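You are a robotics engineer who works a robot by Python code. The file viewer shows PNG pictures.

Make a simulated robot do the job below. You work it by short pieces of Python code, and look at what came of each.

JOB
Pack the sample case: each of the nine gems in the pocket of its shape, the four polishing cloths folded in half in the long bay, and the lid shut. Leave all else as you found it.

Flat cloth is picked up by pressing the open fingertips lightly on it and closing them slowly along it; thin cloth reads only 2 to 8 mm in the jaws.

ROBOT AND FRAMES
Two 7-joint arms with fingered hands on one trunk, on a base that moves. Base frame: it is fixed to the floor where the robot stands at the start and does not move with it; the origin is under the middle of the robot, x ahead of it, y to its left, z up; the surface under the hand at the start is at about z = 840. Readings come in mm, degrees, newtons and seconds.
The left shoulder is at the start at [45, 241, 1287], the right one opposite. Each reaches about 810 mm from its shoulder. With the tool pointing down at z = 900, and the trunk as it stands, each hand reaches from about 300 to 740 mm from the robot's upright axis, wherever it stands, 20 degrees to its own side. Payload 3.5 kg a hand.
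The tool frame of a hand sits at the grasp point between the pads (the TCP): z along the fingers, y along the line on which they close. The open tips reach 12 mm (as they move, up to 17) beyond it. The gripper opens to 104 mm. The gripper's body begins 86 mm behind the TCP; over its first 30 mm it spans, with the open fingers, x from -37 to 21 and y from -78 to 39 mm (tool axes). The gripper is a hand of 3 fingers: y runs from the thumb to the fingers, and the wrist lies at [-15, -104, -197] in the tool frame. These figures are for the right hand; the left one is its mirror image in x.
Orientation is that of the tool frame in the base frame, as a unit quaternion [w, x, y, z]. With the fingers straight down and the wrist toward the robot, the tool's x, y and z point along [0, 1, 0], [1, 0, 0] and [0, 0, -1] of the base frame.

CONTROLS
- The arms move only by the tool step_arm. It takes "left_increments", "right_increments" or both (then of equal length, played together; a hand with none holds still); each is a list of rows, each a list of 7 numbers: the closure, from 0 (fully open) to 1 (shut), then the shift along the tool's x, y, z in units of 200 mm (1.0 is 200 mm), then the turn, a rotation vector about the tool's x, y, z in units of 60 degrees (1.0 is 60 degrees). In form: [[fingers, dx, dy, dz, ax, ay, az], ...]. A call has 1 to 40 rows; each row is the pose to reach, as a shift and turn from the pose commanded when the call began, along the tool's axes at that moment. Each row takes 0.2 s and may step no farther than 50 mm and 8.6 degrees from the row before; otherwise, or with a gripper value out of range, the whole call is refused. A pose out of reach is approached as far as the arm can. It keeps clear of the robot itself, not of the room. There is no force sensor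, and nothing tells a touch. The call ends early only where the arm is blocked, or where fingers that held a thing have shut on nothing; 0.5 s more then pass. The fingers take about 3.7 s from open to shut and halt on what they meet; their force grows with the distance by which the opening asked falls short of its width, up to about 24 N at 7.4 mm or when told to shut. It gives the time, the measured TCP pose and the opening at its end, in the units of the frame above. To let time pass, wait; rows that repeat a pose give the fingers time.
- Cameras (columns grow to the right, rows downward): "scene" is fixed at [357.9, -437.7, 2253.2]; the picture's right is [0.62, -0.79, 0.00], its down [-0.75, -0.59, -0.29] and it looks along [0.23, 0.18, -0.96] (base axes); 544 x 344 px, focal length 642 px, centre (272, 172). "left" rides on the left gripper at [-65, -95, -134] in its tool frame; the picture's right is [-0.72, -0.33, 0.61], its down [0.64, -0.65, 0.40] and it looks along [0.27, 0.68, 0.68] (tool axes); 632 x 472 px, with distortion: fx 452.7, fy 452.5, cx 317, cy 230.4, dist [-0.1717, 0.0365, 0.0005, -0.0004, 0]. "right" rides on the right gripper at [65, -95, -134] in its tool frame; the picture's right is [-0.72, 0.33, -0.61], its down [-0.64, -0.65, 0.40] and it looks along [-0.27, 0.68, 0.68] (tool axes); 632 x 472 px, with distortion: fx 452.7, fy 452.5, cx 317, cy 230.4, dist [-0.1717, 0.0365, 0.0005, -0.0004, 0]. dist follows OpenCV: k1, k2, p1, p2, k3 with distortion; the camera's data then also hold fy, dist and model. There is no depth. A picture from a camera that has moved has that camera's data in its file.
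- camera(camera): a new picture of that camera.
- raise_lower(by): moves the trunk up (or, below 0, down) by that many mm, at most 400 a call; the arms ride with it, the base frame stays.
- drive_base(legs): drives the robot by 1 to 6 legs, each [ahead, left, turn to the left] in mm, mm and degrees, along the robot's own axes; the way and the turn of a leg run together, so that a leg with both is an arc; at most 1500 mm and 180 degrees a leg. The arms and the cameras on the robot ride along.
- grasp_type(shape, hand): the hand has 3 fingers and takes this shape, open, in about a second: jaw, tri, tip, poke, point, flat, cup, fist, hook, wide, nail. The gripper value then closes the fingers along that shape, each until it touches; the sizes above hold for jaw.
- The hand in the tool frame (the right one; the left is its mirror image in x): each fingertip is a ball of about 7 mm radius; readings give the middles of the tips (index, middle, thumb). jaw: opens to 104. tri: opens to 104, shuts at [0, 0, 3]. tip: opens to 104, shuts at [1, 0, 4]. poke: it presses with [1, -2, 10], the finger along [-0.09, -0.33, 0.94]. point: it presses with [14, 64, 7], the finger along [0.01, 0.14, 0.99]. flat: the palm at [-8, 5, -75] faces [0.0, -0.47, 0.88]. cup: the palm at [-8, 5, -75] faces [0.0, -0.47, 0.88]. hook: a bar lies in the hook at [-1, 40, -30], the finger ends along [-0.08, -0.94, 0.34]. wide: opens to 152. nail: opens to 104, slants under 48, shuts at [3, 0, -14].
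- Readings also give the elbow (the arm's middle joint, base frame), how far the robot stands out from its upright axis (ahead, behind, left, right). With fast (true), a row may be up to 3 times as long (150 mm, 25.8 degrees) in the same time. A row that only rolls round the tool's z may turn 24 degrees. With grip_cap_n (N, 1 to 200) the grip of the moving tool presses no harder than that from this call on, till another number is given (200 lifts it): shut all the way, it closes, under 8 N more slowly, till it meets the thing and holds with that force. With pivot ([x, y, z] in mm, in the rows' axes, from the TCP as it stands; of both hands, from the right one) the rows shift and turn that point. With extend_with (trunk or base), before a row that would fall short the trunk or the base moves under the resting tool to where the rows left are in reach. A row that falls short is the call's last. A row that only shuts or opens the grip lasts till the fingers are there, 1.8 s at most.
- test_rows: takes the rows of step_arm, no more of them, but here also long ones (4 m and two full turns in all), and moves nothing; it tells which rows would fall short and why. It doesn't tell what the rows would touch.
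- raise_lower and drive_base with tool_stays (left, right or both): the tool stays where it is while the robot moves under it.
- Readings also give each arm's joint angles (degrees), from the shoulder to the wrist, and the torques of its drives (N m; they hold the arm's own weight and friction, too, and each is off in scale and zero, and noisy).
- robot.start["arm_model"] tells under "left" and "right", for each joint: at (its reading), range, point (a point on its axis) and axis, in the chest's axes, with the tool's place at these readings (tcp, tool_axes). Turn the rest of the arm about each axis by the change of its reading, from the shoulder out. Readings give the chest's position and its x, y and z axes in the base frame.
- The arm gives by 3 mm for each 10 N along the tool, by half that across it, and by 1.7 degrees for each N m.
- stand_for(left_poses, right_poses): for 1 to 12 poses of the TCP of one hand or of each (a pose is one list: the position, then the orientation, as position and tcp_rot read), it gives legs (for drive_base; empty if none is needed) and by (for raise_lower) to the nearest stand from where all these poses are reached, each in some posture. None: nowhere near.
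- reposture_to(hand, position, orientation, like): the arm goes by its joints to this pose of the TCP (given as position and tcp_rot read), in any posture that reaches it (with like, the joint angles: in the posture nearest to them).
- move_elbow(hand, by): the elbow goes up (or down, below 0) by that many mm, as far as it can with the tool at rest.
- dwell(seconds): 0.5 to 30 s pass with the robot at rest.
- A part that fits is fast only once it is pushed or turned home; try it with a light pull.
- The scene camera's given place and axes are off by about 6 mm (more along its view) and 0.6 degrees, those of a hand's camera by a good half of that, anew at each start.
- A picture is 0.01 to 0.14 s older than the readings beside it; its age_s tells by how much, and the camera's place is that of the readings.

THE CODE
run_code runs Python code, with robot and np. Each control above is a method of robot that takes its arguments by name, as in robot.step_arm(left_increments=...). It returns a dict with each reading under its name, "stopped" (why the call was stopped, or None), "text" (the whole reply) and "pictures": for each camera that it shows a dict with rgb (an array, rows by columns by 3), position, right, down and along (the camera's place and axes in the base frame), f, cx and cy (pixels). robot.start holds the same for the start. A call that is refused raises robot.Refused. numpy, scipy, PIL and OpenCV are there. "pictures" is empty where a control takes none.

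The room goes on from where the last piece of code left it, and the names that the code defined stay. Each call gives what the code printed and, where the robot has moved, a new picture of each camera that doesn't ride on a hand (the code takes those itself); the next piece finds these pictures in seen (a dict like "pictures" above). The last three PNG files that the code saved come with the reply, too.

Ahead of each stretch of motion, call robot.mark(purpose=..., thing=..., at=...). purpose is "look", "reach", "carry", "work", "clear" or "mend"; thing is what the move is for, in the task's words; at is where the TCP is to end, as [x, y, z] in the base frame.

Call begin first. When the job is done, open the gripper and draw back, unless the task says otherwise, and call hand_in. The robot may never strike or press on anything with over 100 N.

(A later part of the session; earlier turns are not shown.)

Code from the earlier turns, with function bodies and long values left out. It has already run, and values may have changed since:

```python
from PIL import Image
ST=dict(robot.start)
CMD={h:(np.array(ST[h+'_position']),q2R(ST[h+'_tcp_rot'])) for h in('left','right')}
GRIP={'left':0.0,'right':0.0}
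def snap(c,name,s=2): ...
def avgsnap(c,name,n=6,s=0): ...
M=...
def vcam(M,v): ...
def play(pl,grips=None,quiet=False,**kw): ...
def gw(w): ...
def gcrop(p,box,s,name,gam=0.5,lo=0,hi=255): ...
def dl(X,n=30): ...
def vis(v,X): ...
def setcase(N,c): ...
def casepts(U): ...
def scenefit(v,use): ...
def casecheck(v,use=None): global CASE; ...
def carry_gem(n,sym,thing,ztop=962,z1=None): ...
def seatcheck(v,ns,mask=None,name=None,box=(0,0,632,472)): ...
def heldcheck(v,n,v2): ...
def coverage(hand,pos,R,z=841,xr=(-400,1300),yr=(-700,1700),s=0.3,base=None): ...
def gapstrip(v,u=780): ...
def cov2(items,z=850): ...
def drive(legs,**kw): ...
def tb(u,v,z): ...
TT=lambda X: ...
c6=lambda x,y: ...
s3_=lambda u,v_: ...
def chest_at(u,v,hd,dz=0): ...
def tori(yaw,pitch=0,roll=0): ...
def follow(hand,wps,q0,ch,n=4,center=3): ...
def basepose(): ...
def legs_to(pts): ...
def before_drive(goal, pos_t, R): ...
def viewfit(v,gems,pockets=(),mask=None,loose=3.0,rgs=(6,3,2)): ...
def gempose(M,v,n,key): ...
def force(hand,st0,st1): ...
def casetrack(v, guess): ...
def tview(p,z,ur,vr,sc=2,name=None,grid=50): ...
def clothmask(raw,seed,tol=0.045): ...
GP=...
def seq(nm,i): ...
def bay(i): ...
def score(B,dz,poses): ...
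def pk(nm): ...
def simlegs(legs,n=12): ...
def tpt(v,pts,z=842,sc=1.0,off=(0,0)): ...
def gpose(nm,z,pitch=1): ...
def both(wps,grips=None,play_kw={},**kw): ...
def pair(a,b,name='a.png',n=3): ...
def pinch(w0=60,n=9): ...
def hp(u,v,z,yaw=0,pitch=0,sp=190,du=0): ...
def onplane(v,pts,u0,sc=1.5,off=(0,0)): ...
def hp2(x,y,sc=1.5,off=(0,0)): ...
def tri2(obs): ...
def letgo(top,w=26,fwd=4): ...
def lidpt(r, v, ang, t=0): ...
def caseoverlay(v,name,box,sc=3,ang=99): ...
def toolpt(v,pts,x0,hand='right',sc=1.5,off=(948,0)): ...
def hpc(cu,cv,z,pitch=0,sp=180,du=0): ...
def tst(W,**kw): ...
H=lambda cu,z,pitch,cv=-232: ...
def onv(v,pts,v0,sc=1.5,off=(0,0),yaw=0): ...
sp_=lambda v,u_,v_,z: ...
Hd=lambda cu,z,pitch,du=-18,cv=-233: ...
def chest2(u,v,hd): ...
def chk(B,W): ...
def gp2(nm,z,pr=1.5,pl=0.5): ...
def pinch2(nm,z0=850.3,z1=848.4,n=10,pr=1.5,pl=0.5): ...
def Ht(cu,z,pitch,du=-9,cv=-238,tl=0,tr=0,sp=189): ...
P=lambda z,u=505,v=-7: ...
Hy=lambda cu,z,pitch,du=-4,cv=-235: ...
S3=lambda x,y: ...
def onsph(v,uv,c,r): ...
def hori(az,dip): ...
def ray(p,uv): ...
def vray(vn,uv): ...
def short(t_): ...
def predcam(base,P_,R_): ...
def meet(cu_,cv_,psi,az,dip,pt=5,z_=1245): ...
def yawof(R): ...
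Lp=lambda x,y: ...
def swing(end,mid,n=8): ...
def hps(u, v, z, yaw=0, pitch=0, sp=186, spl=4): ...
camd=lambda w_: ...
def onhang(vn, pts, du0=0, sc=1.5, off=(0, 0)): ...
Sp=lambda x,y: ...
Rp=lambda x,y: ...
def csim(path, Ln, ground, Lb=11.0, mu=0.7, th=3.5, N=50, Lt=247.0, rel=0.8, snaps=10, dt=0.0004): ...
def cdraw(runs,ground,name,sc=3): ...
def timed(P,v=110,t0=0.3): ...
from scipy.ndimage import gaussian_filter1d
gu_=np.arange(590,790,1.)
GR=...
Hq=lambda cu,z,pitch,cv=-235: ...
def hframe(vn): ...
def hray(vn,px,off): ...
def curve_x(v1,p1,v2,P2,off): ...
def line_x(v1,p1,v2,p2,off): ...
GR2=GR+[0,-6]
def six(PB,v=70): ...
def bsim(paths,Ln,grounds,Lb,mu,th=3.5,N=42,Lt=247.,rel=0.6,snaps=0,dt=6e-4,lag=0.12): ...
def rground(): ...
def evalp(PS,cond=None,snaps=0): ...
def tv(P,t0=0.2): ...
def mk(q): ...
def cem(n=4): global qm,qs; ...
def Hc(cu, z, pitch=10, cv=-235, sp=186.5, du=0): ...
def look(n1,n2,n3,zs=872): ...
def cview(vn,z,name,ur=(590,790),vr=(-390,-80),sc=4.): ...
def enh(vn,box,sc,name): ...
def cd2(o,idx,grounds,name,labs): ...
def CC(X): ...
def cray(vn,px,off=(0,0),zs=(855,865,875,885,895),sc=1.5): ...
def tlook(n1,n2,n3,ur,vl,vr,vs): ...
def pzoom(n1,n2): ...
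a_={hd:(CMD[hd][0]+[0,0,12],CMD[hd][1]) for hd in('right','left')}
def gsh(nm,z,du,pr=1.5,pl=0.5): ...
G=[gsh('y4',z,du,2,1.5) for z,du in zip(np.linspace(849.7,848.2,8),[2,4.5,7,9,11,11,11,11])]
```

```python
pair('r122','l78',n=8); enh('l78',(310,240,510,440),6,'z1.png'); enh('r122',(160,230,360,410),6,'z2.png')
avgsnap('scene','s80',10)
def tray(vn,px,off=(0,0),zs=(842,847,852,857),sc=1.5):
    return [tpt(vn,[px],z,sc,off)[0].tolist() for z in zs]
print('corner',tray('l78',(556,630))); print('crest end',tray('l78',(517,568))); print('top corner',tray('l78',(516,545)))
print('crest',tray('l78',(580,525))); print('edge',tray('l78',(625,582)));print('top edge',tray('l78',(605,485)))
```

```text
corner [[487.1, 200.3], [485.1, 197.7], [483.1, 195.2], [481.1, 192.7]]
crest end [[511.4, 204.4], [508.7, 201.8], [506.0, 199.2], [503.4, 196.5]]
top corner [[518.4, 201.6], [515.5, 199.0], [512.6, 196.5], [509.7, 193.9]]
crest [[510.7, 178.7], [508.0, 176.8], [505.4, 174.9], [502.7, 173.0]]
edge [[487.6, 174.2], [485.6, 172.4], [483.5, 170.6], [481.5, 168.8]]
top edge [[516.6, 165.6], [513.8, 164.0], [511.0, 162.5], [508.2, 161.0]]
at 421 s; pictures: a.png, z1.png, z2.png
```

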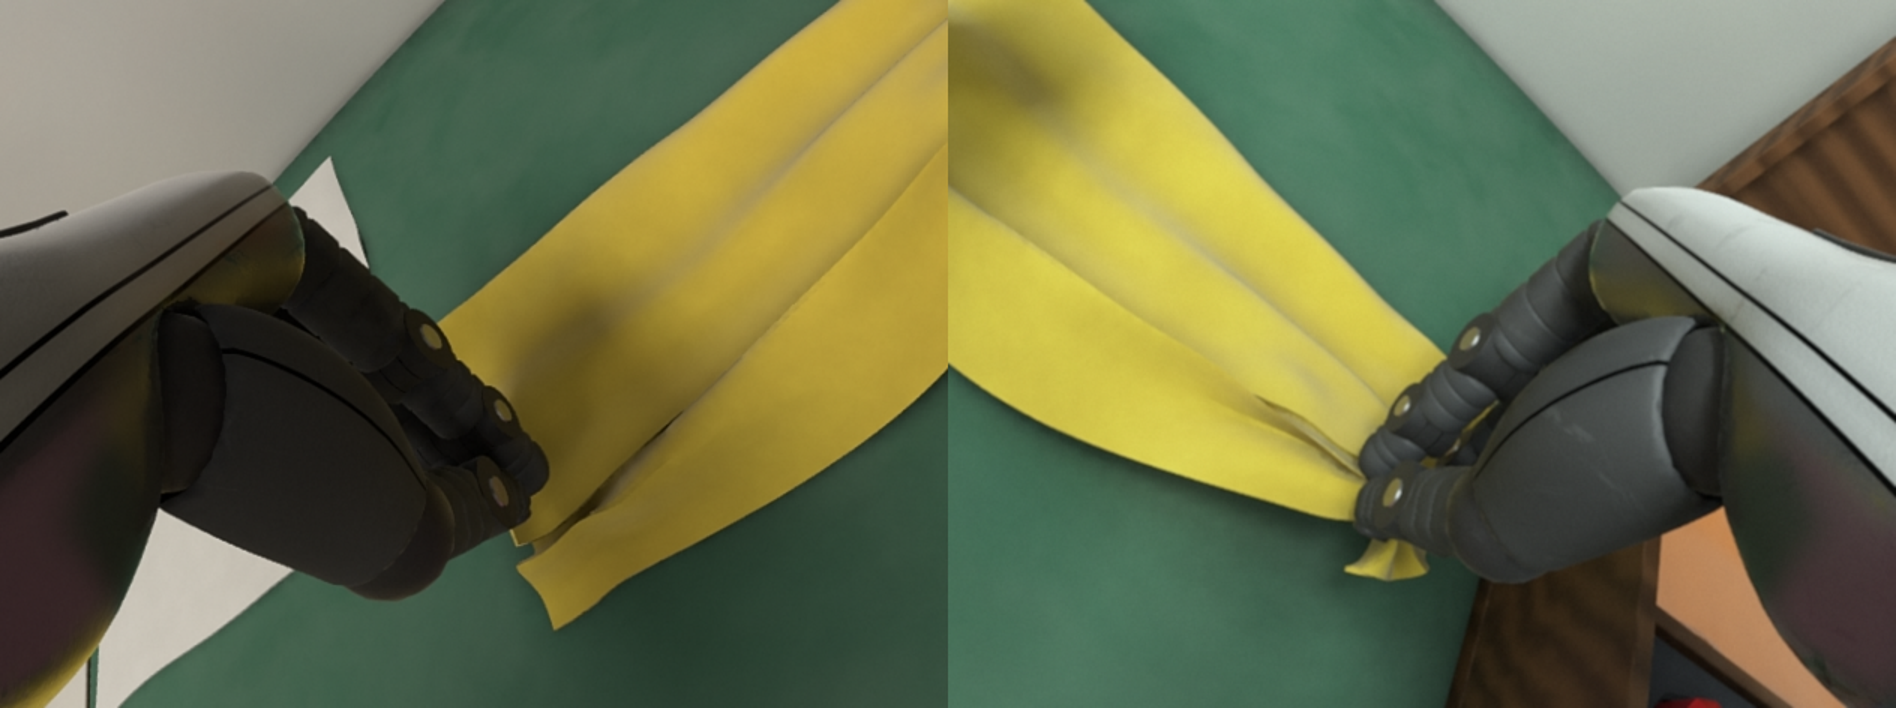

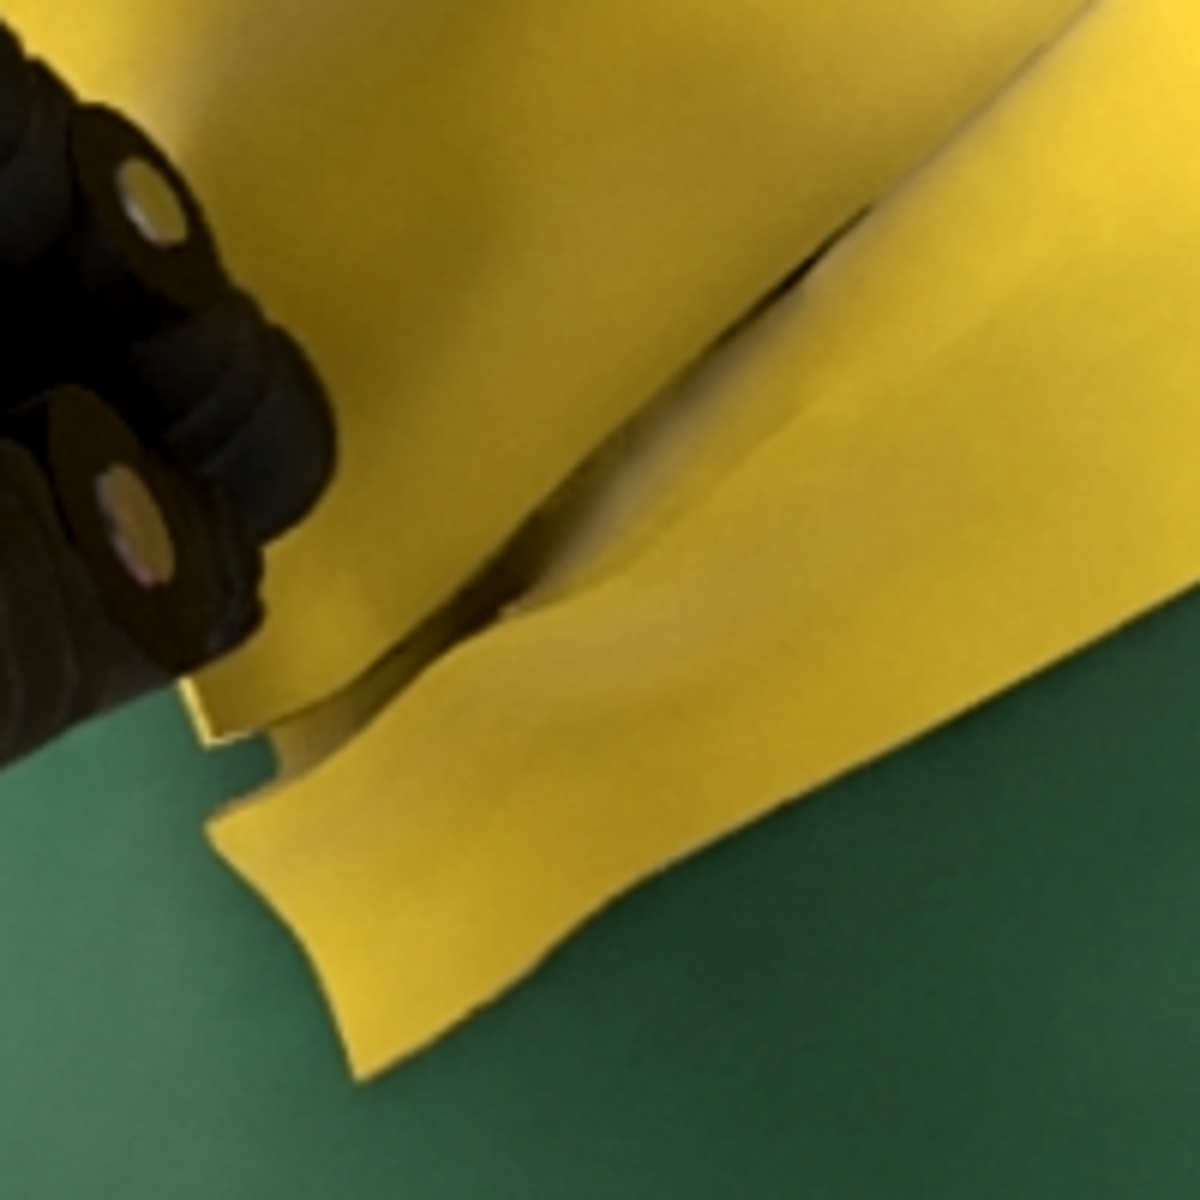

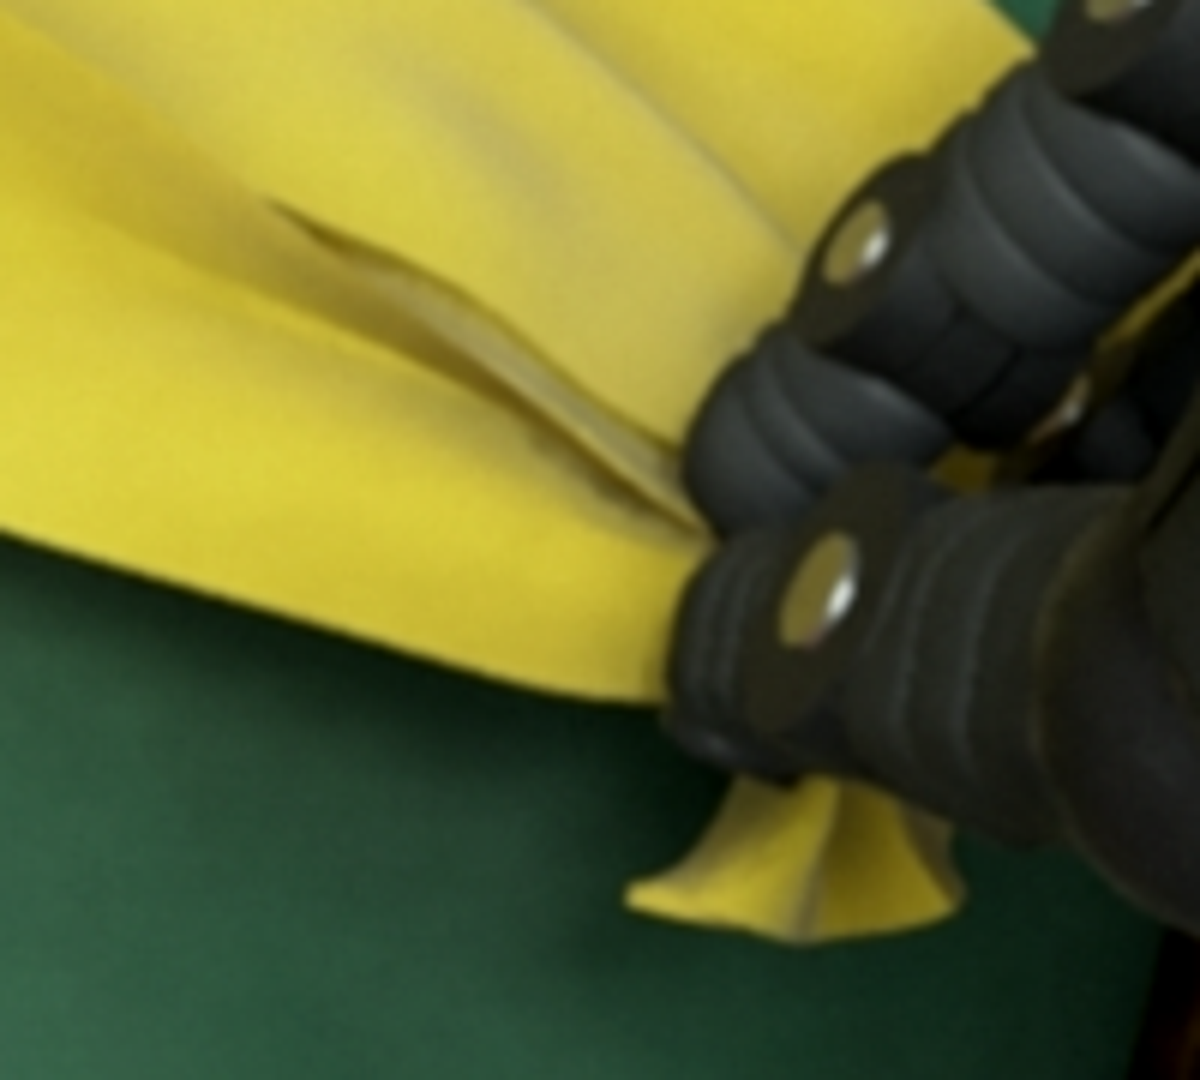

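```python
Rl=tori(-0.5,1.0); Pl=lambda z,u=501.5,v=177:(tb(u,v,z),Rl)
robot.mark(purpose='mend',thing='yellow polishing cloth',at=Pl(849,510)[0].tolist())
play({'left':[Pl(882,507),Pl(876,503),Pl(870),Pl(866),Pl(859),Pl(853),Pl(850.6),Pl(850.3)]},{'left':gw(23)},quiet=True); print(ST['left_gripper_width'],ST['left_fingertips'])
snap('left','l79',0)
play({'left':[Pl(z,501.5+du) for z,du in zip(np.linspace(850,848.8,7),[2,4,6,7,7,7,7])]},{'left':1.0},quiet=True); GRIP['left']=1.0
for i in range(4): robot.camera(camera='scene')
print(TT(np.array(ST['left_position'])),ST['left_gripper_width'],ST['left_fingertips'])
avgsnap('left','l80',4); enh('l79',(270,240,470,440),4,'z1.png'); a_=np.array(Image.open('z1.png')); enh('l80',(270,240,470,440),4,'z1.png'); Image.fromarray(np.hstack([a_,np.array(Image.open('z1.png'))])).save('z1.png')
```

```text
25.0 [[-5.8, 18.1, 4.0], [11.3, 17.6, 3.7], [0.8, -20.5, 2.5]]
[[510.79 177.45 853.4 ]] 0.0 [[-6.8, 2.4, 3.6], [12.5, 2.6, 2.3], [-1.1, -10.0, 3.7]]
at 424 s; pictures: scene, z1.png
```

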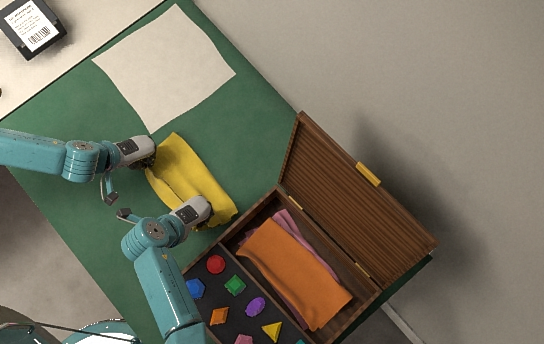

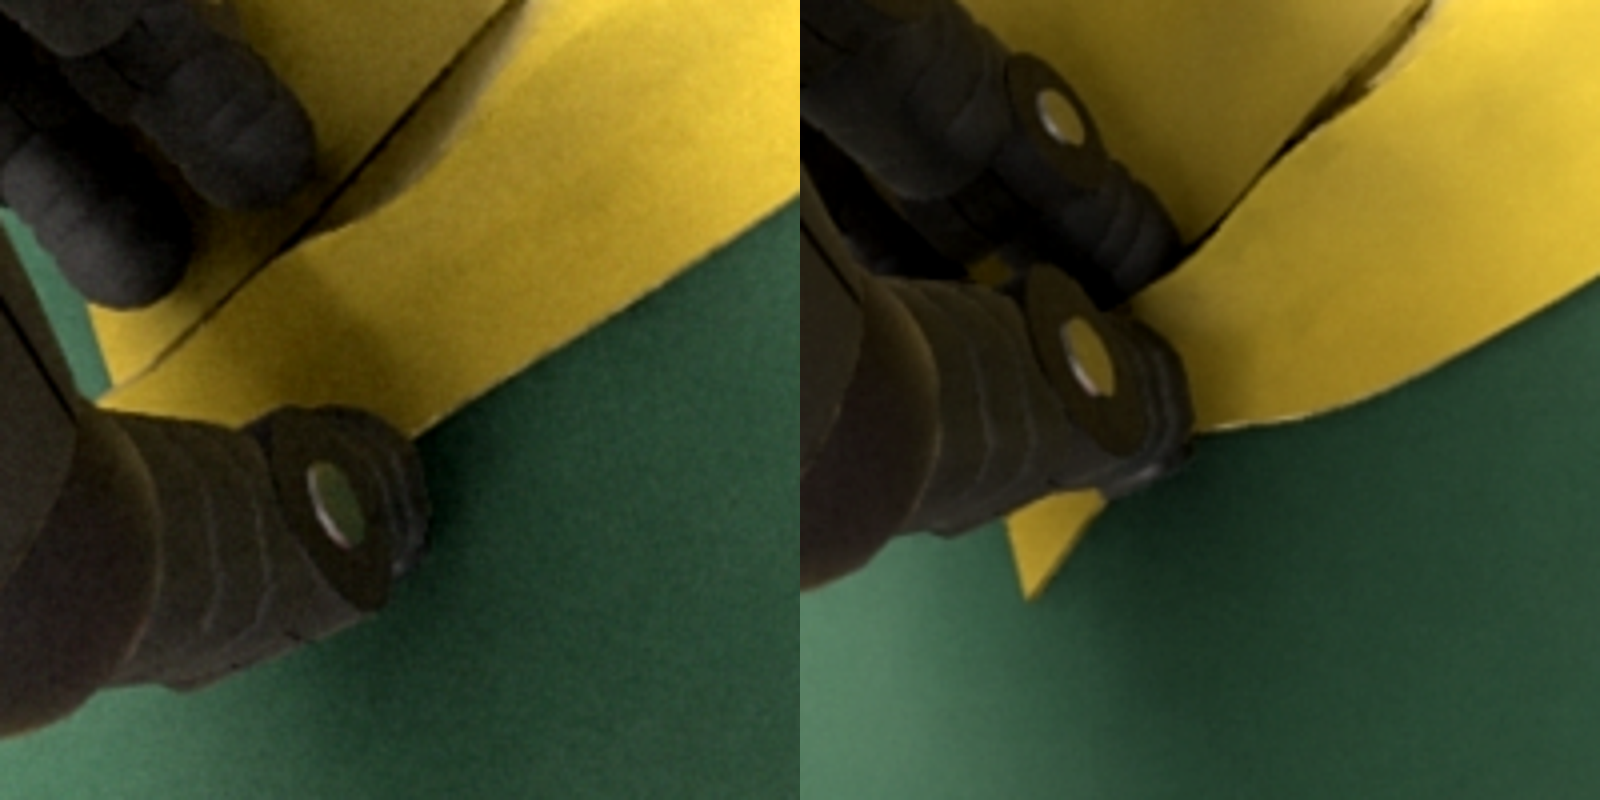

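```python
robot.mark(purpose='carry',thing='yellow polishing cloth',at=tb(530,-10,990).tolist())
Wl=[{'right':(tb(513,-10.5,892),CMD['right'][1]),'left':Pl(886,510,176.5)},hp(522,83,945,0,2,186,-2),hp(530,83,1010,0,3,186,-2)]
r=both(Wl,play_kw=dict(quiet=True),v=18,v0=5,v1=6,acc=4,blend=[10,20])
pair('r123','l81',n=2); p=avgsnap('scene','s81',3); gcrop(p,(100,100,260,260),6,'z1.png',gam=0.8)
for hd in('right','left'): print(hd,ST[hd+'_gripper_width'],ST[hd+'_fingertips'])
```

```text
right 0.0 [[7.1, 2.7, 3.8], [-11.0, -2.2, 1.4], [1.0, -9.8, 2.9]]
left 0.0 [[-7.5, 2.2, 4.1], [8.4, 1.7, 3.8], [-0.6, -10.3, 3.5]]
at 428 s; pictures: scene, a.png, z1.png
```

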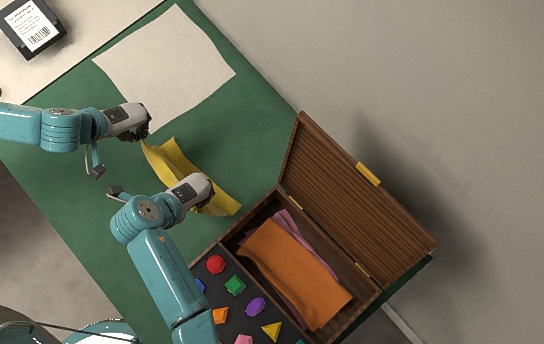

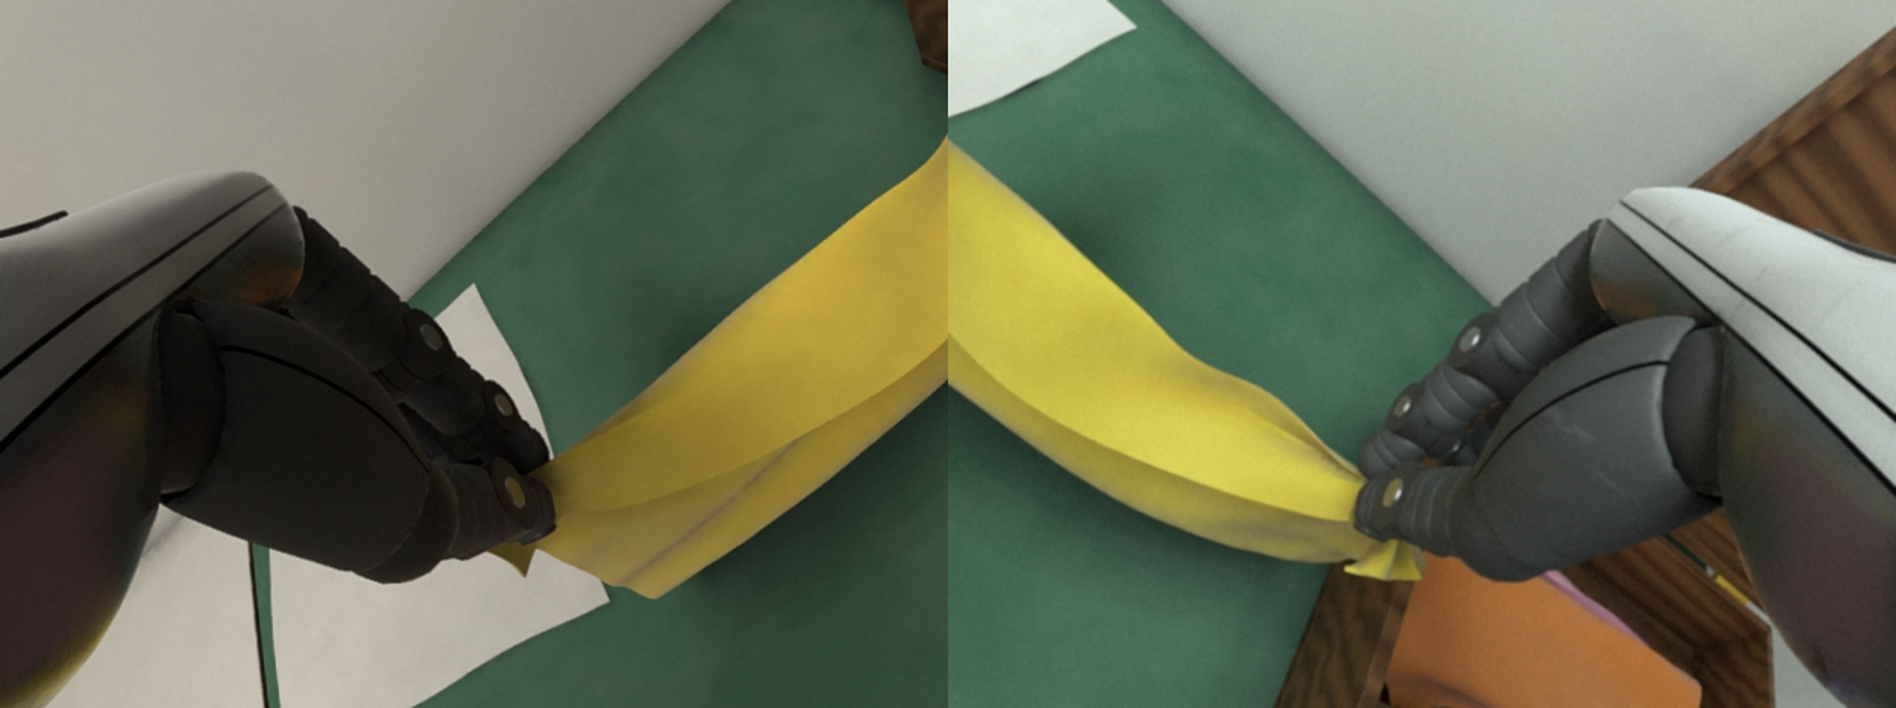

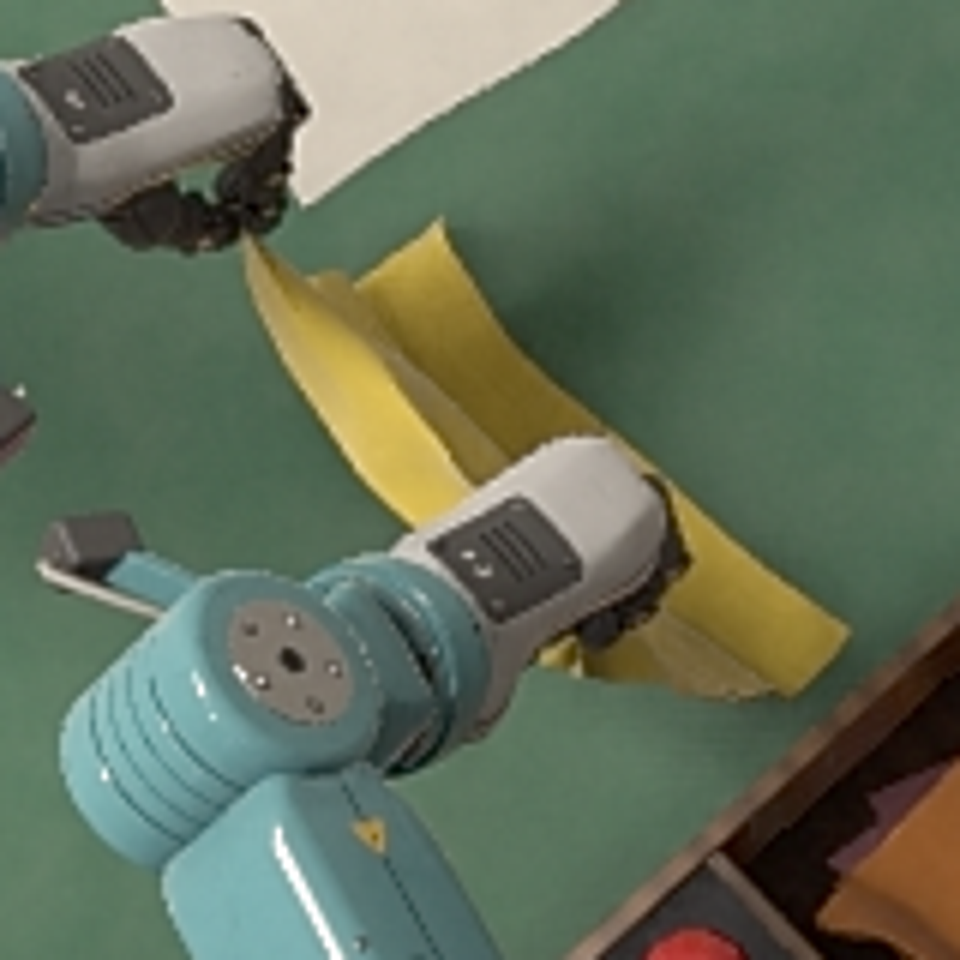

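```python
GR4=np.c_[gu_,gaussian_filter1d(np.interp(gu_,[590,617,624,634,645,660,700,720,733,738,748,754,790],[848,848,869,874,868,861,861,864,864,860,858,848,848]),2)]
PCc=[(614,1100,8,80),(614,1072,8,80),(660,1064,10,90),(705,1016,14,110),(751,968,18,110),(750,960,16,60),(708,958,4,110),(675,940,-8,110),(652,914,-16,100),(641,887,-18,80)]
C3=[(28,GR4,11,.4),(28,GR4,11,.8),(22,GR4,9,.6),(34,GR4,13,.4),(28,GR,14,.6),(34,GR2,9,.5)]
mx,ce,wd,o=evalp([tv(PCc)],C3,snaps=22); print(mx,ce,wd)
cd2(o[4:],range(6),GR4,'z1.png',[str((c[0],c[2],c[3])) for c in C3])
def Hd(cu,z,pitch=10,cv=-235,sp=186,du=0):
    a_=np.radians(pitch); return hpc(cu+4*np.cos(a_),cv,z+4*np.sin(a_),pitch,sp,du)
Wa=[hp(545,75,1110,0,5,186,-2),hp(560,20,1160,1,8,186,-1),Hd(612,1160,8,-200),Hd(614,1105,8)]
print(short(tst(Wa+[Hd(*p_[:3]) for p_ in PCc[1:]])[1]))
```

```text
[[50.18 43.53 11.04 58.37 53.91 43.71]] [[50.18 43.53  7.85 58.37 53.91 43.71]] [[108.5  107.46 107.59 109.12 105.68 102.22]]
OK
at 428 s; pictures: scene, z1.png
```

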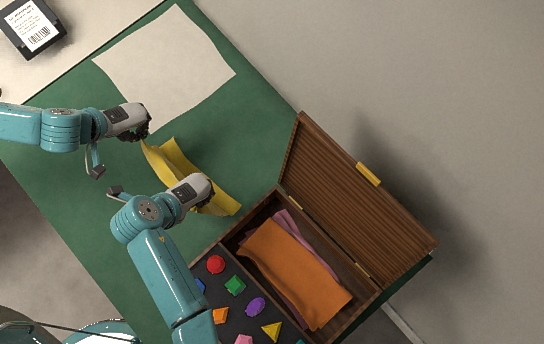

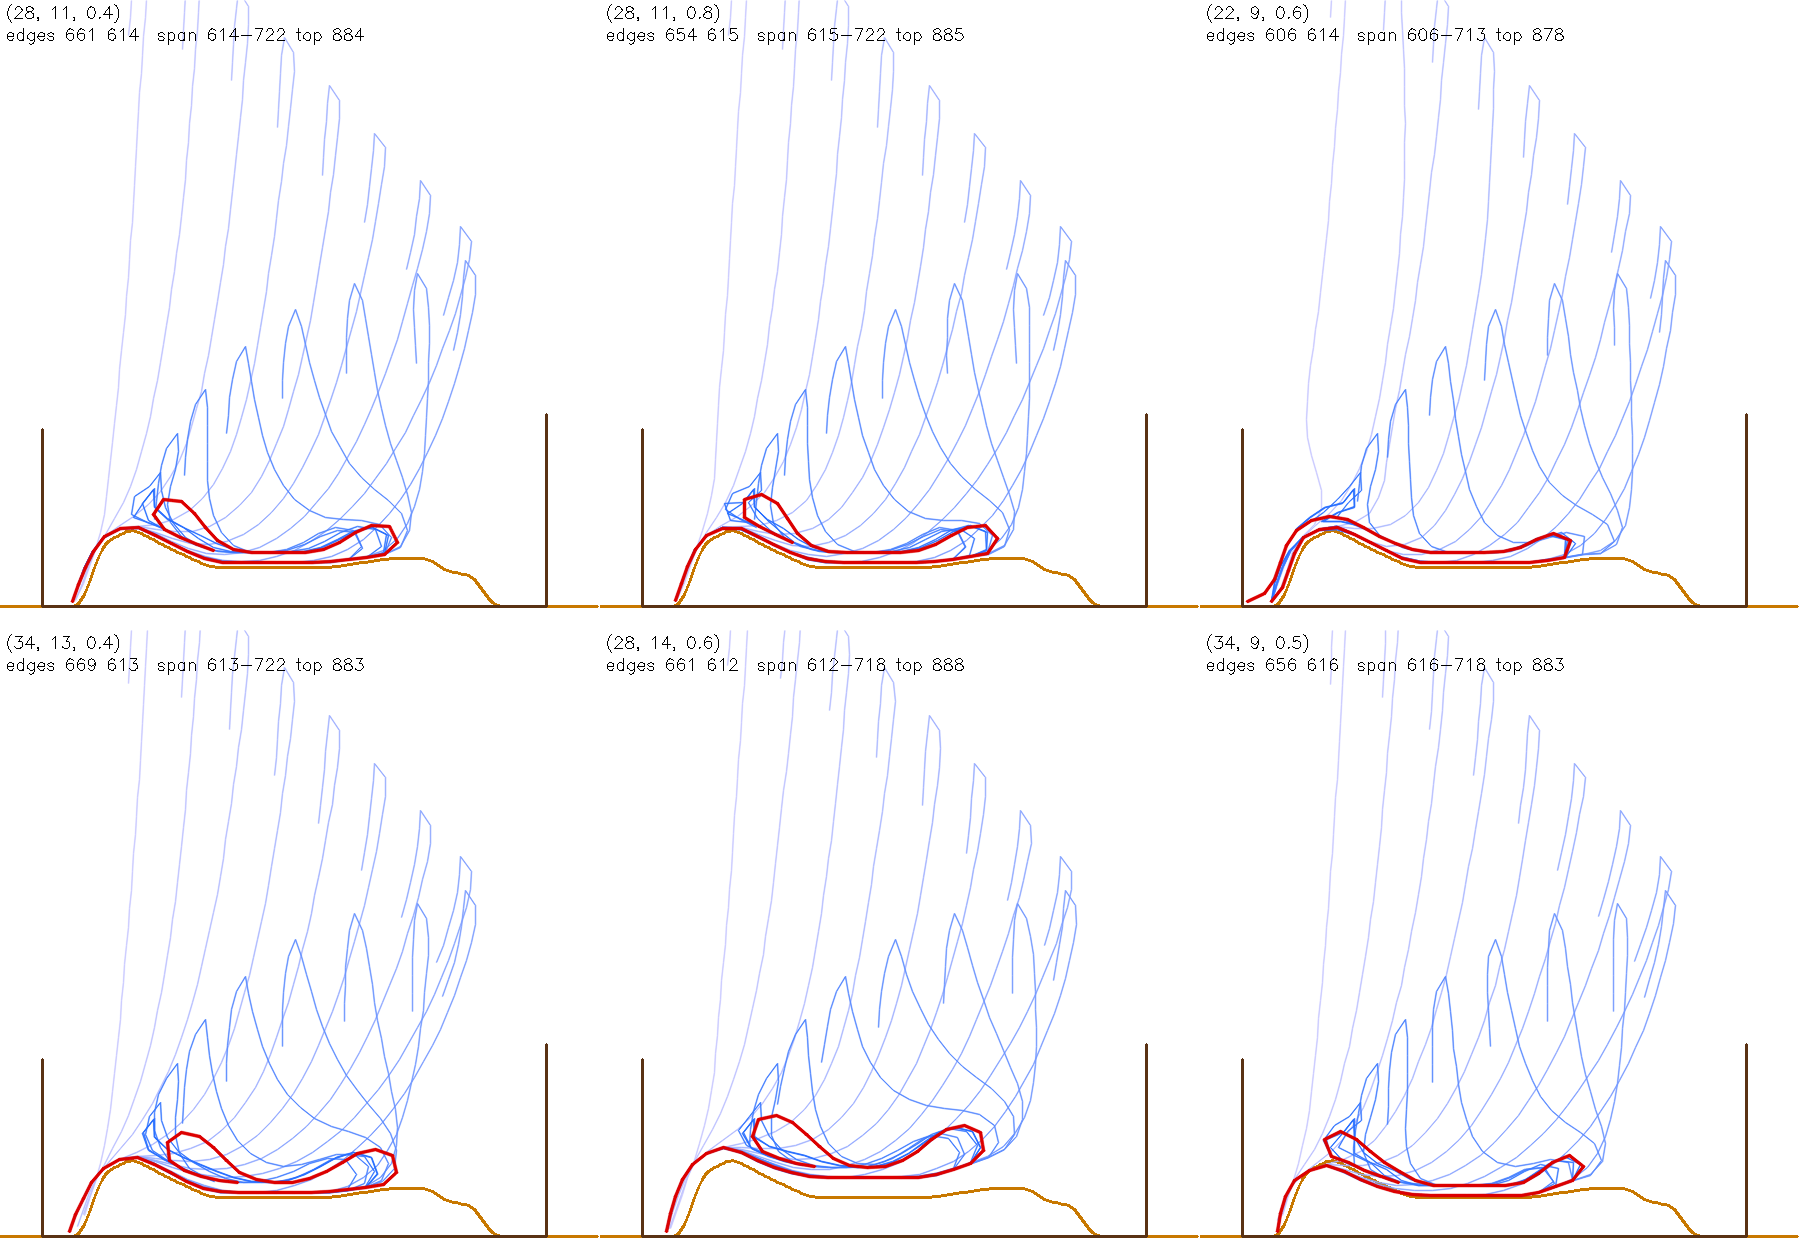

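```python
import inspect, time
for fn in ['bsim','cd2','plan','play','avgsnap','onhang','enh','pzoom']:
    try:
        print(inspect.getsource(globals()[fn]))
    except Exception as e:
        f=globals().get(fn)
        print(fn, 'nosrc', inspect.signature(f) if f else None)
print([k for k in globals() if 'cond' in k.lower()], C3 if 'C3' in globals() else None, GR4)
look('r124','l82','s82')
Image.fromarray(np.array(vcam(M,'s82')['rgb']).astype(np.uint8)).resize((1632,1032),Image.BICUBIC).save('s.png')
```

```text
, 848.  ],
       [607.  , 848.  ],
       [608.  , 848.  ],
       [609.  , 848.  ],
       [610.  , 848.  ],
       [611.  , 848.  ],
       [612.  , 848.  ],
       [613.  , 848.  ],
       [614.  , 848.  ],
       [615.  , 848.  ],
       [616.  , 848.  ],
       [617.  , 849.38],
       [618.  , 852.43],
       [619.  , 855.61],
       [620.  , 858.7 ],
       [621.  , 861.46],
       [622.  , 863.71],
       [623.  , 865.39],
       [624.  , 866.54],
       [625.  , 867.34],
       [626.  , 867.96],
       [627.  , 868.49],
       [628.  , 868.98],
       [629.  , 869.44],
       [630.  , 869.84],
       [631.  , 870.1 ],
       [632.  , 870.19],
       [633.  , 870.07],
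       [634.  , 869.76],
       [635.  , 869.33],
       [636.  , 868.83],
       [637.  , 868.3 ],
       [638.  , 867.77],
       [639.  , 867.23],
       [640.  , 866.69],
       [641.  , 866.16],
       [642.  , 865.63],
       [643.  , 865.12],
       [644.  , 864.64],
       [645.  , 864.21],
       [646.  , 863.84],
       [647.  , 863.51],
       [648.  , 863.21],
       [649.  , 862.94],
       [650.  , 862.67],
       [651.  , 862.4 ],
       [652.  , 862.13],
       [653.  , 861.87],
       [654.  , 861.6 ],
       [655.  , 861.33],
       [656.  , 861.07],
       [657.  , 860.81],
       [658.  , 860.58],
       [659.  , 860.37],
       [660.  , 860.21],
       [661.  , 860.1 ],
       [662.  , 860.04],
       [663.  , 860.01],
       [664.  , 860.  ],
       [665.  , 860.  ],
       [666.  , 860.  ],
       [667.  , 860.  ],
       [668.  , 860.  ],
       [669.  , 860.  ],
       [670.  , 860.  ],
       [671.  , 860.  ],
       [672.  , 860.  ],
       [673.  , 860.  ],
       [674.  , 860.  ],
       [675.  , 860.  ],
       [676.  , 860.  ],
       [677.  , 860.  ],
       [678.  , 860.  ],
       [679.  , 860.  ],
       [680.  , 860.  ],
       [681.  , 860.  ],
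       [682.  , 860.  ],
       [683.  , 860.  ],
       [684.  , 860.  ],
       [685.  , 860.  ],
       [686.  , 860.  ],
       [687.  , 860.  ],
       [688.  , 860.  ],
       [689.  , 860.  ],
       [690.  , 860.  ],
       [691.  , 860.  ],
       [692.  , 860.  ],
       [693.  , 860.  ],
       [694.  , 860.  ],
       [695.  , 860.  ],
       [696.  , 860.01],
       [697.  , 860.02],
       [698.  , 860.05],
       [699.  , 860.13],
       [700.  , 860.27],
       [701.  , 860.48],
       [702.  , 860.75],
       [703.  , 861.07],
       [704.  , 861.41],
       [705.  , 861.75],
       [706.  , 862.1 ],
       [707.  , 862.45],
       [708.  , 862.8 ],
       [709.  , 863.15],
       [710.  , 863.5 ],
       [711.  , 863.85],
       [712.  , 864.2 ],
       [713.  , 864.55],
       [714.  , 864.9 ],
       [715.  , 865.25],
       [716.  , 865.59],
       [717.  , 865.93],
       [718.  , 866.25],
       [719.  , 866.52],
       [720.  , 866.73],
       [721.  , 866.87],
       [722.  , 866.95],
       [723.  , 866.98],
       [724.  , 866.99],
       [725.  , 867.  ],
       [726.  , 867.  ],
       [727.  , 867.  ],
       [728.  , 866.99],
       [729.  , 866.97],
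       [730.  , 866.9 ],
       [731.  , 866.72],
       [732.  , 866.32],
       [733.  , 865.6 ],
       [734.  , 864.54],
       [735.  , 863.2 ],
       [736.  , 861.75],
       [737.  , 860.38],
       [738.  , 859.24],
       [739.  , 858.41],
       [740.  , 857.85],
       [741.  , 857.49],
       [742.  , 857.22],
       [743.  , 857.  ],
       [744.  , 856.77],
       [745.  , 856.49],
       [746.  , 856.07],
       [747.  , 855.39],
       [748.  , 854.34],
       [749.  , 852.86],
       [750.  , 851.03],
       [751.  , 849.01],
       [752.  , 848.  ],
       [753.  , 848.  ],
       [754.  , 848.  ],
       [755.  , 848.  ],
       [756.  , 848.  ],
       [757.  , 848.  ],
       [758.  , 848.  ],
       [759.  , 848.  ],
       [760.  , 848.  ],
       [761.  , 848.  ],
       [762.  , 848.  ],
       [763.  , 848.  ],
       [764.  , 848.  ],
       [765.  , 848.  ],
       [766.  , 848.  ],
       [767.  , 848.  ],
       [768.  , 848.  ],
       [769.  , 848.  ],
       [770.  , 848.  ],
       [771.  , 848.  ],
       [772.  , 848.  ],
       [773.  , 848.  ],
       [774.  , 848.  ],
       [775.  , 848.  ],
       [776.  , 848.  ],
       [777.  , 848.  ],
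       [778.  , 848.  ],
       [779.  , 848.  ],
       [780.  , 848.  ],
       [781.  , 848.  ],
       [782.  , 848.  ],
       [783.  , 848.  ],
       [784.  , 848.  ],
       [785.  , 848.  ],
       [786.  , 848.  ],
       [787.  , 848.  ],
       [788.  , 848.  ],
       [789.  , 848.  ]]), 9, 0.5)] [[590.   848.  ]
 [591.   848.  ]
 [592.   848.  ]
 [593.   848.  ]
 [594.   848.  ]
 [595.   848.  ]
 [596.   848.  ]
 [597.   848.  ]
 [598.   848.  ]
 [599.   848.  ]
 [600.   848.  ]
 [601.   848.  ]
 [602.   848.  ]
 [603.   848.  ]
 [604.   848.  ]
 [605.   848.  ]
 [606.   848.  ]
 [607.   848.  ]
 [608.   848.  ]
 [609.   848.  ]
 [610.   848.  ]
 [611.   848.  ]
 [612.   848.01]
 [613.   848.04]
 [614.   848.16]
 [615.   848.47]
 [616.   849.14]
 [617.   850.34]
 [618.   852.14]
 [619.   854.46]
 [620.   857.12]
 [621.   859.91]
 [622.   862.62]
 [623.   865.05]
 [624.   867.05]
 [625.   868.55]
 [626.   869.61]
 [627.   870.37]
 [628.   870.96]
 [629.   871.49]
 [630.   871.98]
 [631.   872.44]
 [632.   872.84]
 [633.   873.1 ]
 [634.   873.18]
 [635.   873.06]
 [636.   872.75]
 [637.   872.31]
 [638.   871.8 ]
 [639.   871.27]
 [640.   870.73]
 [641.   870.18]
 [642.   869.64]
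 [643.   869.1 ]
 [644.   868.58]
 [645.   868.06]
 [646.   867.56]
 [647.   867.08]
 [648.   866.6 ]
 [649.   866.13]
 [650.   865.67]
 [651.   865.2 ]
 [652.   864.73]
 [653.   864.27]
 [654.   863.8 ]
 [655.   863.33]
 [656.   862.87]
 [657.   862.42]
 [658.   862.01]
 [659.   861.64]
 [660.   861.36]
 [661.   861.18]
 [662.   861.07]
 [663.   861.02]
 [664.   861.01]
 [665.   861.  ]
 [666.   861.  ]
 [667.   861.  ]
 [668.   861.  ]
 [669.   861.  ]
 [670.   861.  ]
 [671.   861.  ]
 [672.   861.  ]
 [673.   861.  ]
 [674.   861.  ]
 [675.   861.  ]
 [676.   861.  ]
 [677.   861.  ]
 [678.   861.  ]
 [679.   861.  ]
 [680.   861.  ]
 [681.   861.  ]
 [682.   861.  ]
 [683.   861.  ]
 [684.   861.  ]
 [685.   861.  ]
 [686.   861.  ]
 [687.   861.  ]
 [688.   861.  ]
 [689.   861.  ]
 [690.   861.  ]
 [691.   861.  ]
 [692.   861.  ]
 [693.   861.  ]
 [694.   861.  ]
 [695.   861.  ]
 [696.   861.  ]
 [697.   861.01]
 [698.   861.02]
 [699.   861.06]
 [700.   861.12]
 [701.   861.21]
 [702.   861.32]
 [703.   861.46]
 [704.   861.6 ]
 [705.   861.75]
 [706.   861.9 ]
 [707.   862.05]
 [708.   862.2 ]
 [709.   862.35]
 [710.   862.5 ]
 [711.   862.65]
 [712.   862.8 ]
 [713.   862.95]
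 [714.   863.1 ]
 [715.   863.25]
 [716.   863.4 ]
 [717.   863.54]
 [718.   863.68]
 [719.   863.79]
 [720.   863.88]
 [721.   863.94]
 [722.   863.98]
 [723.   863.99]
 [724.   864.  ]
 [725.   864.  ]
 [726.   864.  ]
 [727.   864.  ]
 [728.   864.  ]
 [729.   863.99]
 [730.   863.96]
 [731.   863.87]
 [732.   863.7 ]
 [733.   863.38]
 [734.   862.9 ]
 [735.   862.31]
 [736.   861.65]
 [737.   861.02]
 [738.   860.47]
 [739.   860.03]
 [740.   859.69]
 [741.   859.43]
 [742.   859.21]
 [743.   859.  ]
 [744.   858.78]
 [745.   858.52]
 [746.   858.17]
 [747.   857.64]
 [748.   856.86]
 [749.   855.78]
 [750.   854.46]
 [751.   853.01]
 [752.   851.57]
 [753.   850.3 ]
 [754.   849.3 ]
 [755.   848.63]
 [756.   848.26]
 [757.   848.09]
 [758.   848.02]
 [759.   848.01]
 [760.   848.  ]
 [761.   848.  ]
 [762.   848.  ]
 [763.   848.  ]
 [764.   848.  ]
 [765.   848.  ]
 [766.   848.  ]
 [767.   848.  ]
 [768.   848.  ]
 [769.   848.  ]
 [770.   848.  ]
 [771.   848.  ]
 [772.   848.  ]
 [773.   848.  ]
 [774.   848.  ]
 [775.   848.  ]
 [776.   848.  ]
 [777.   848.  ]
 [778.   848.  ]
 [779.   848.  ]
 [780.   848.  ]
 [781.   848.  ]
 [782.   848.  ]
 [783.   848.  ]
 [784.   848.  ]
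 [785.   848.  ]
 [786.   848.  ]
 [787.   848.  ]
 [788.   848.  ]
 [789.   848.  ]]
at 428 s; pictures: a.png, z1.png, s.png
```

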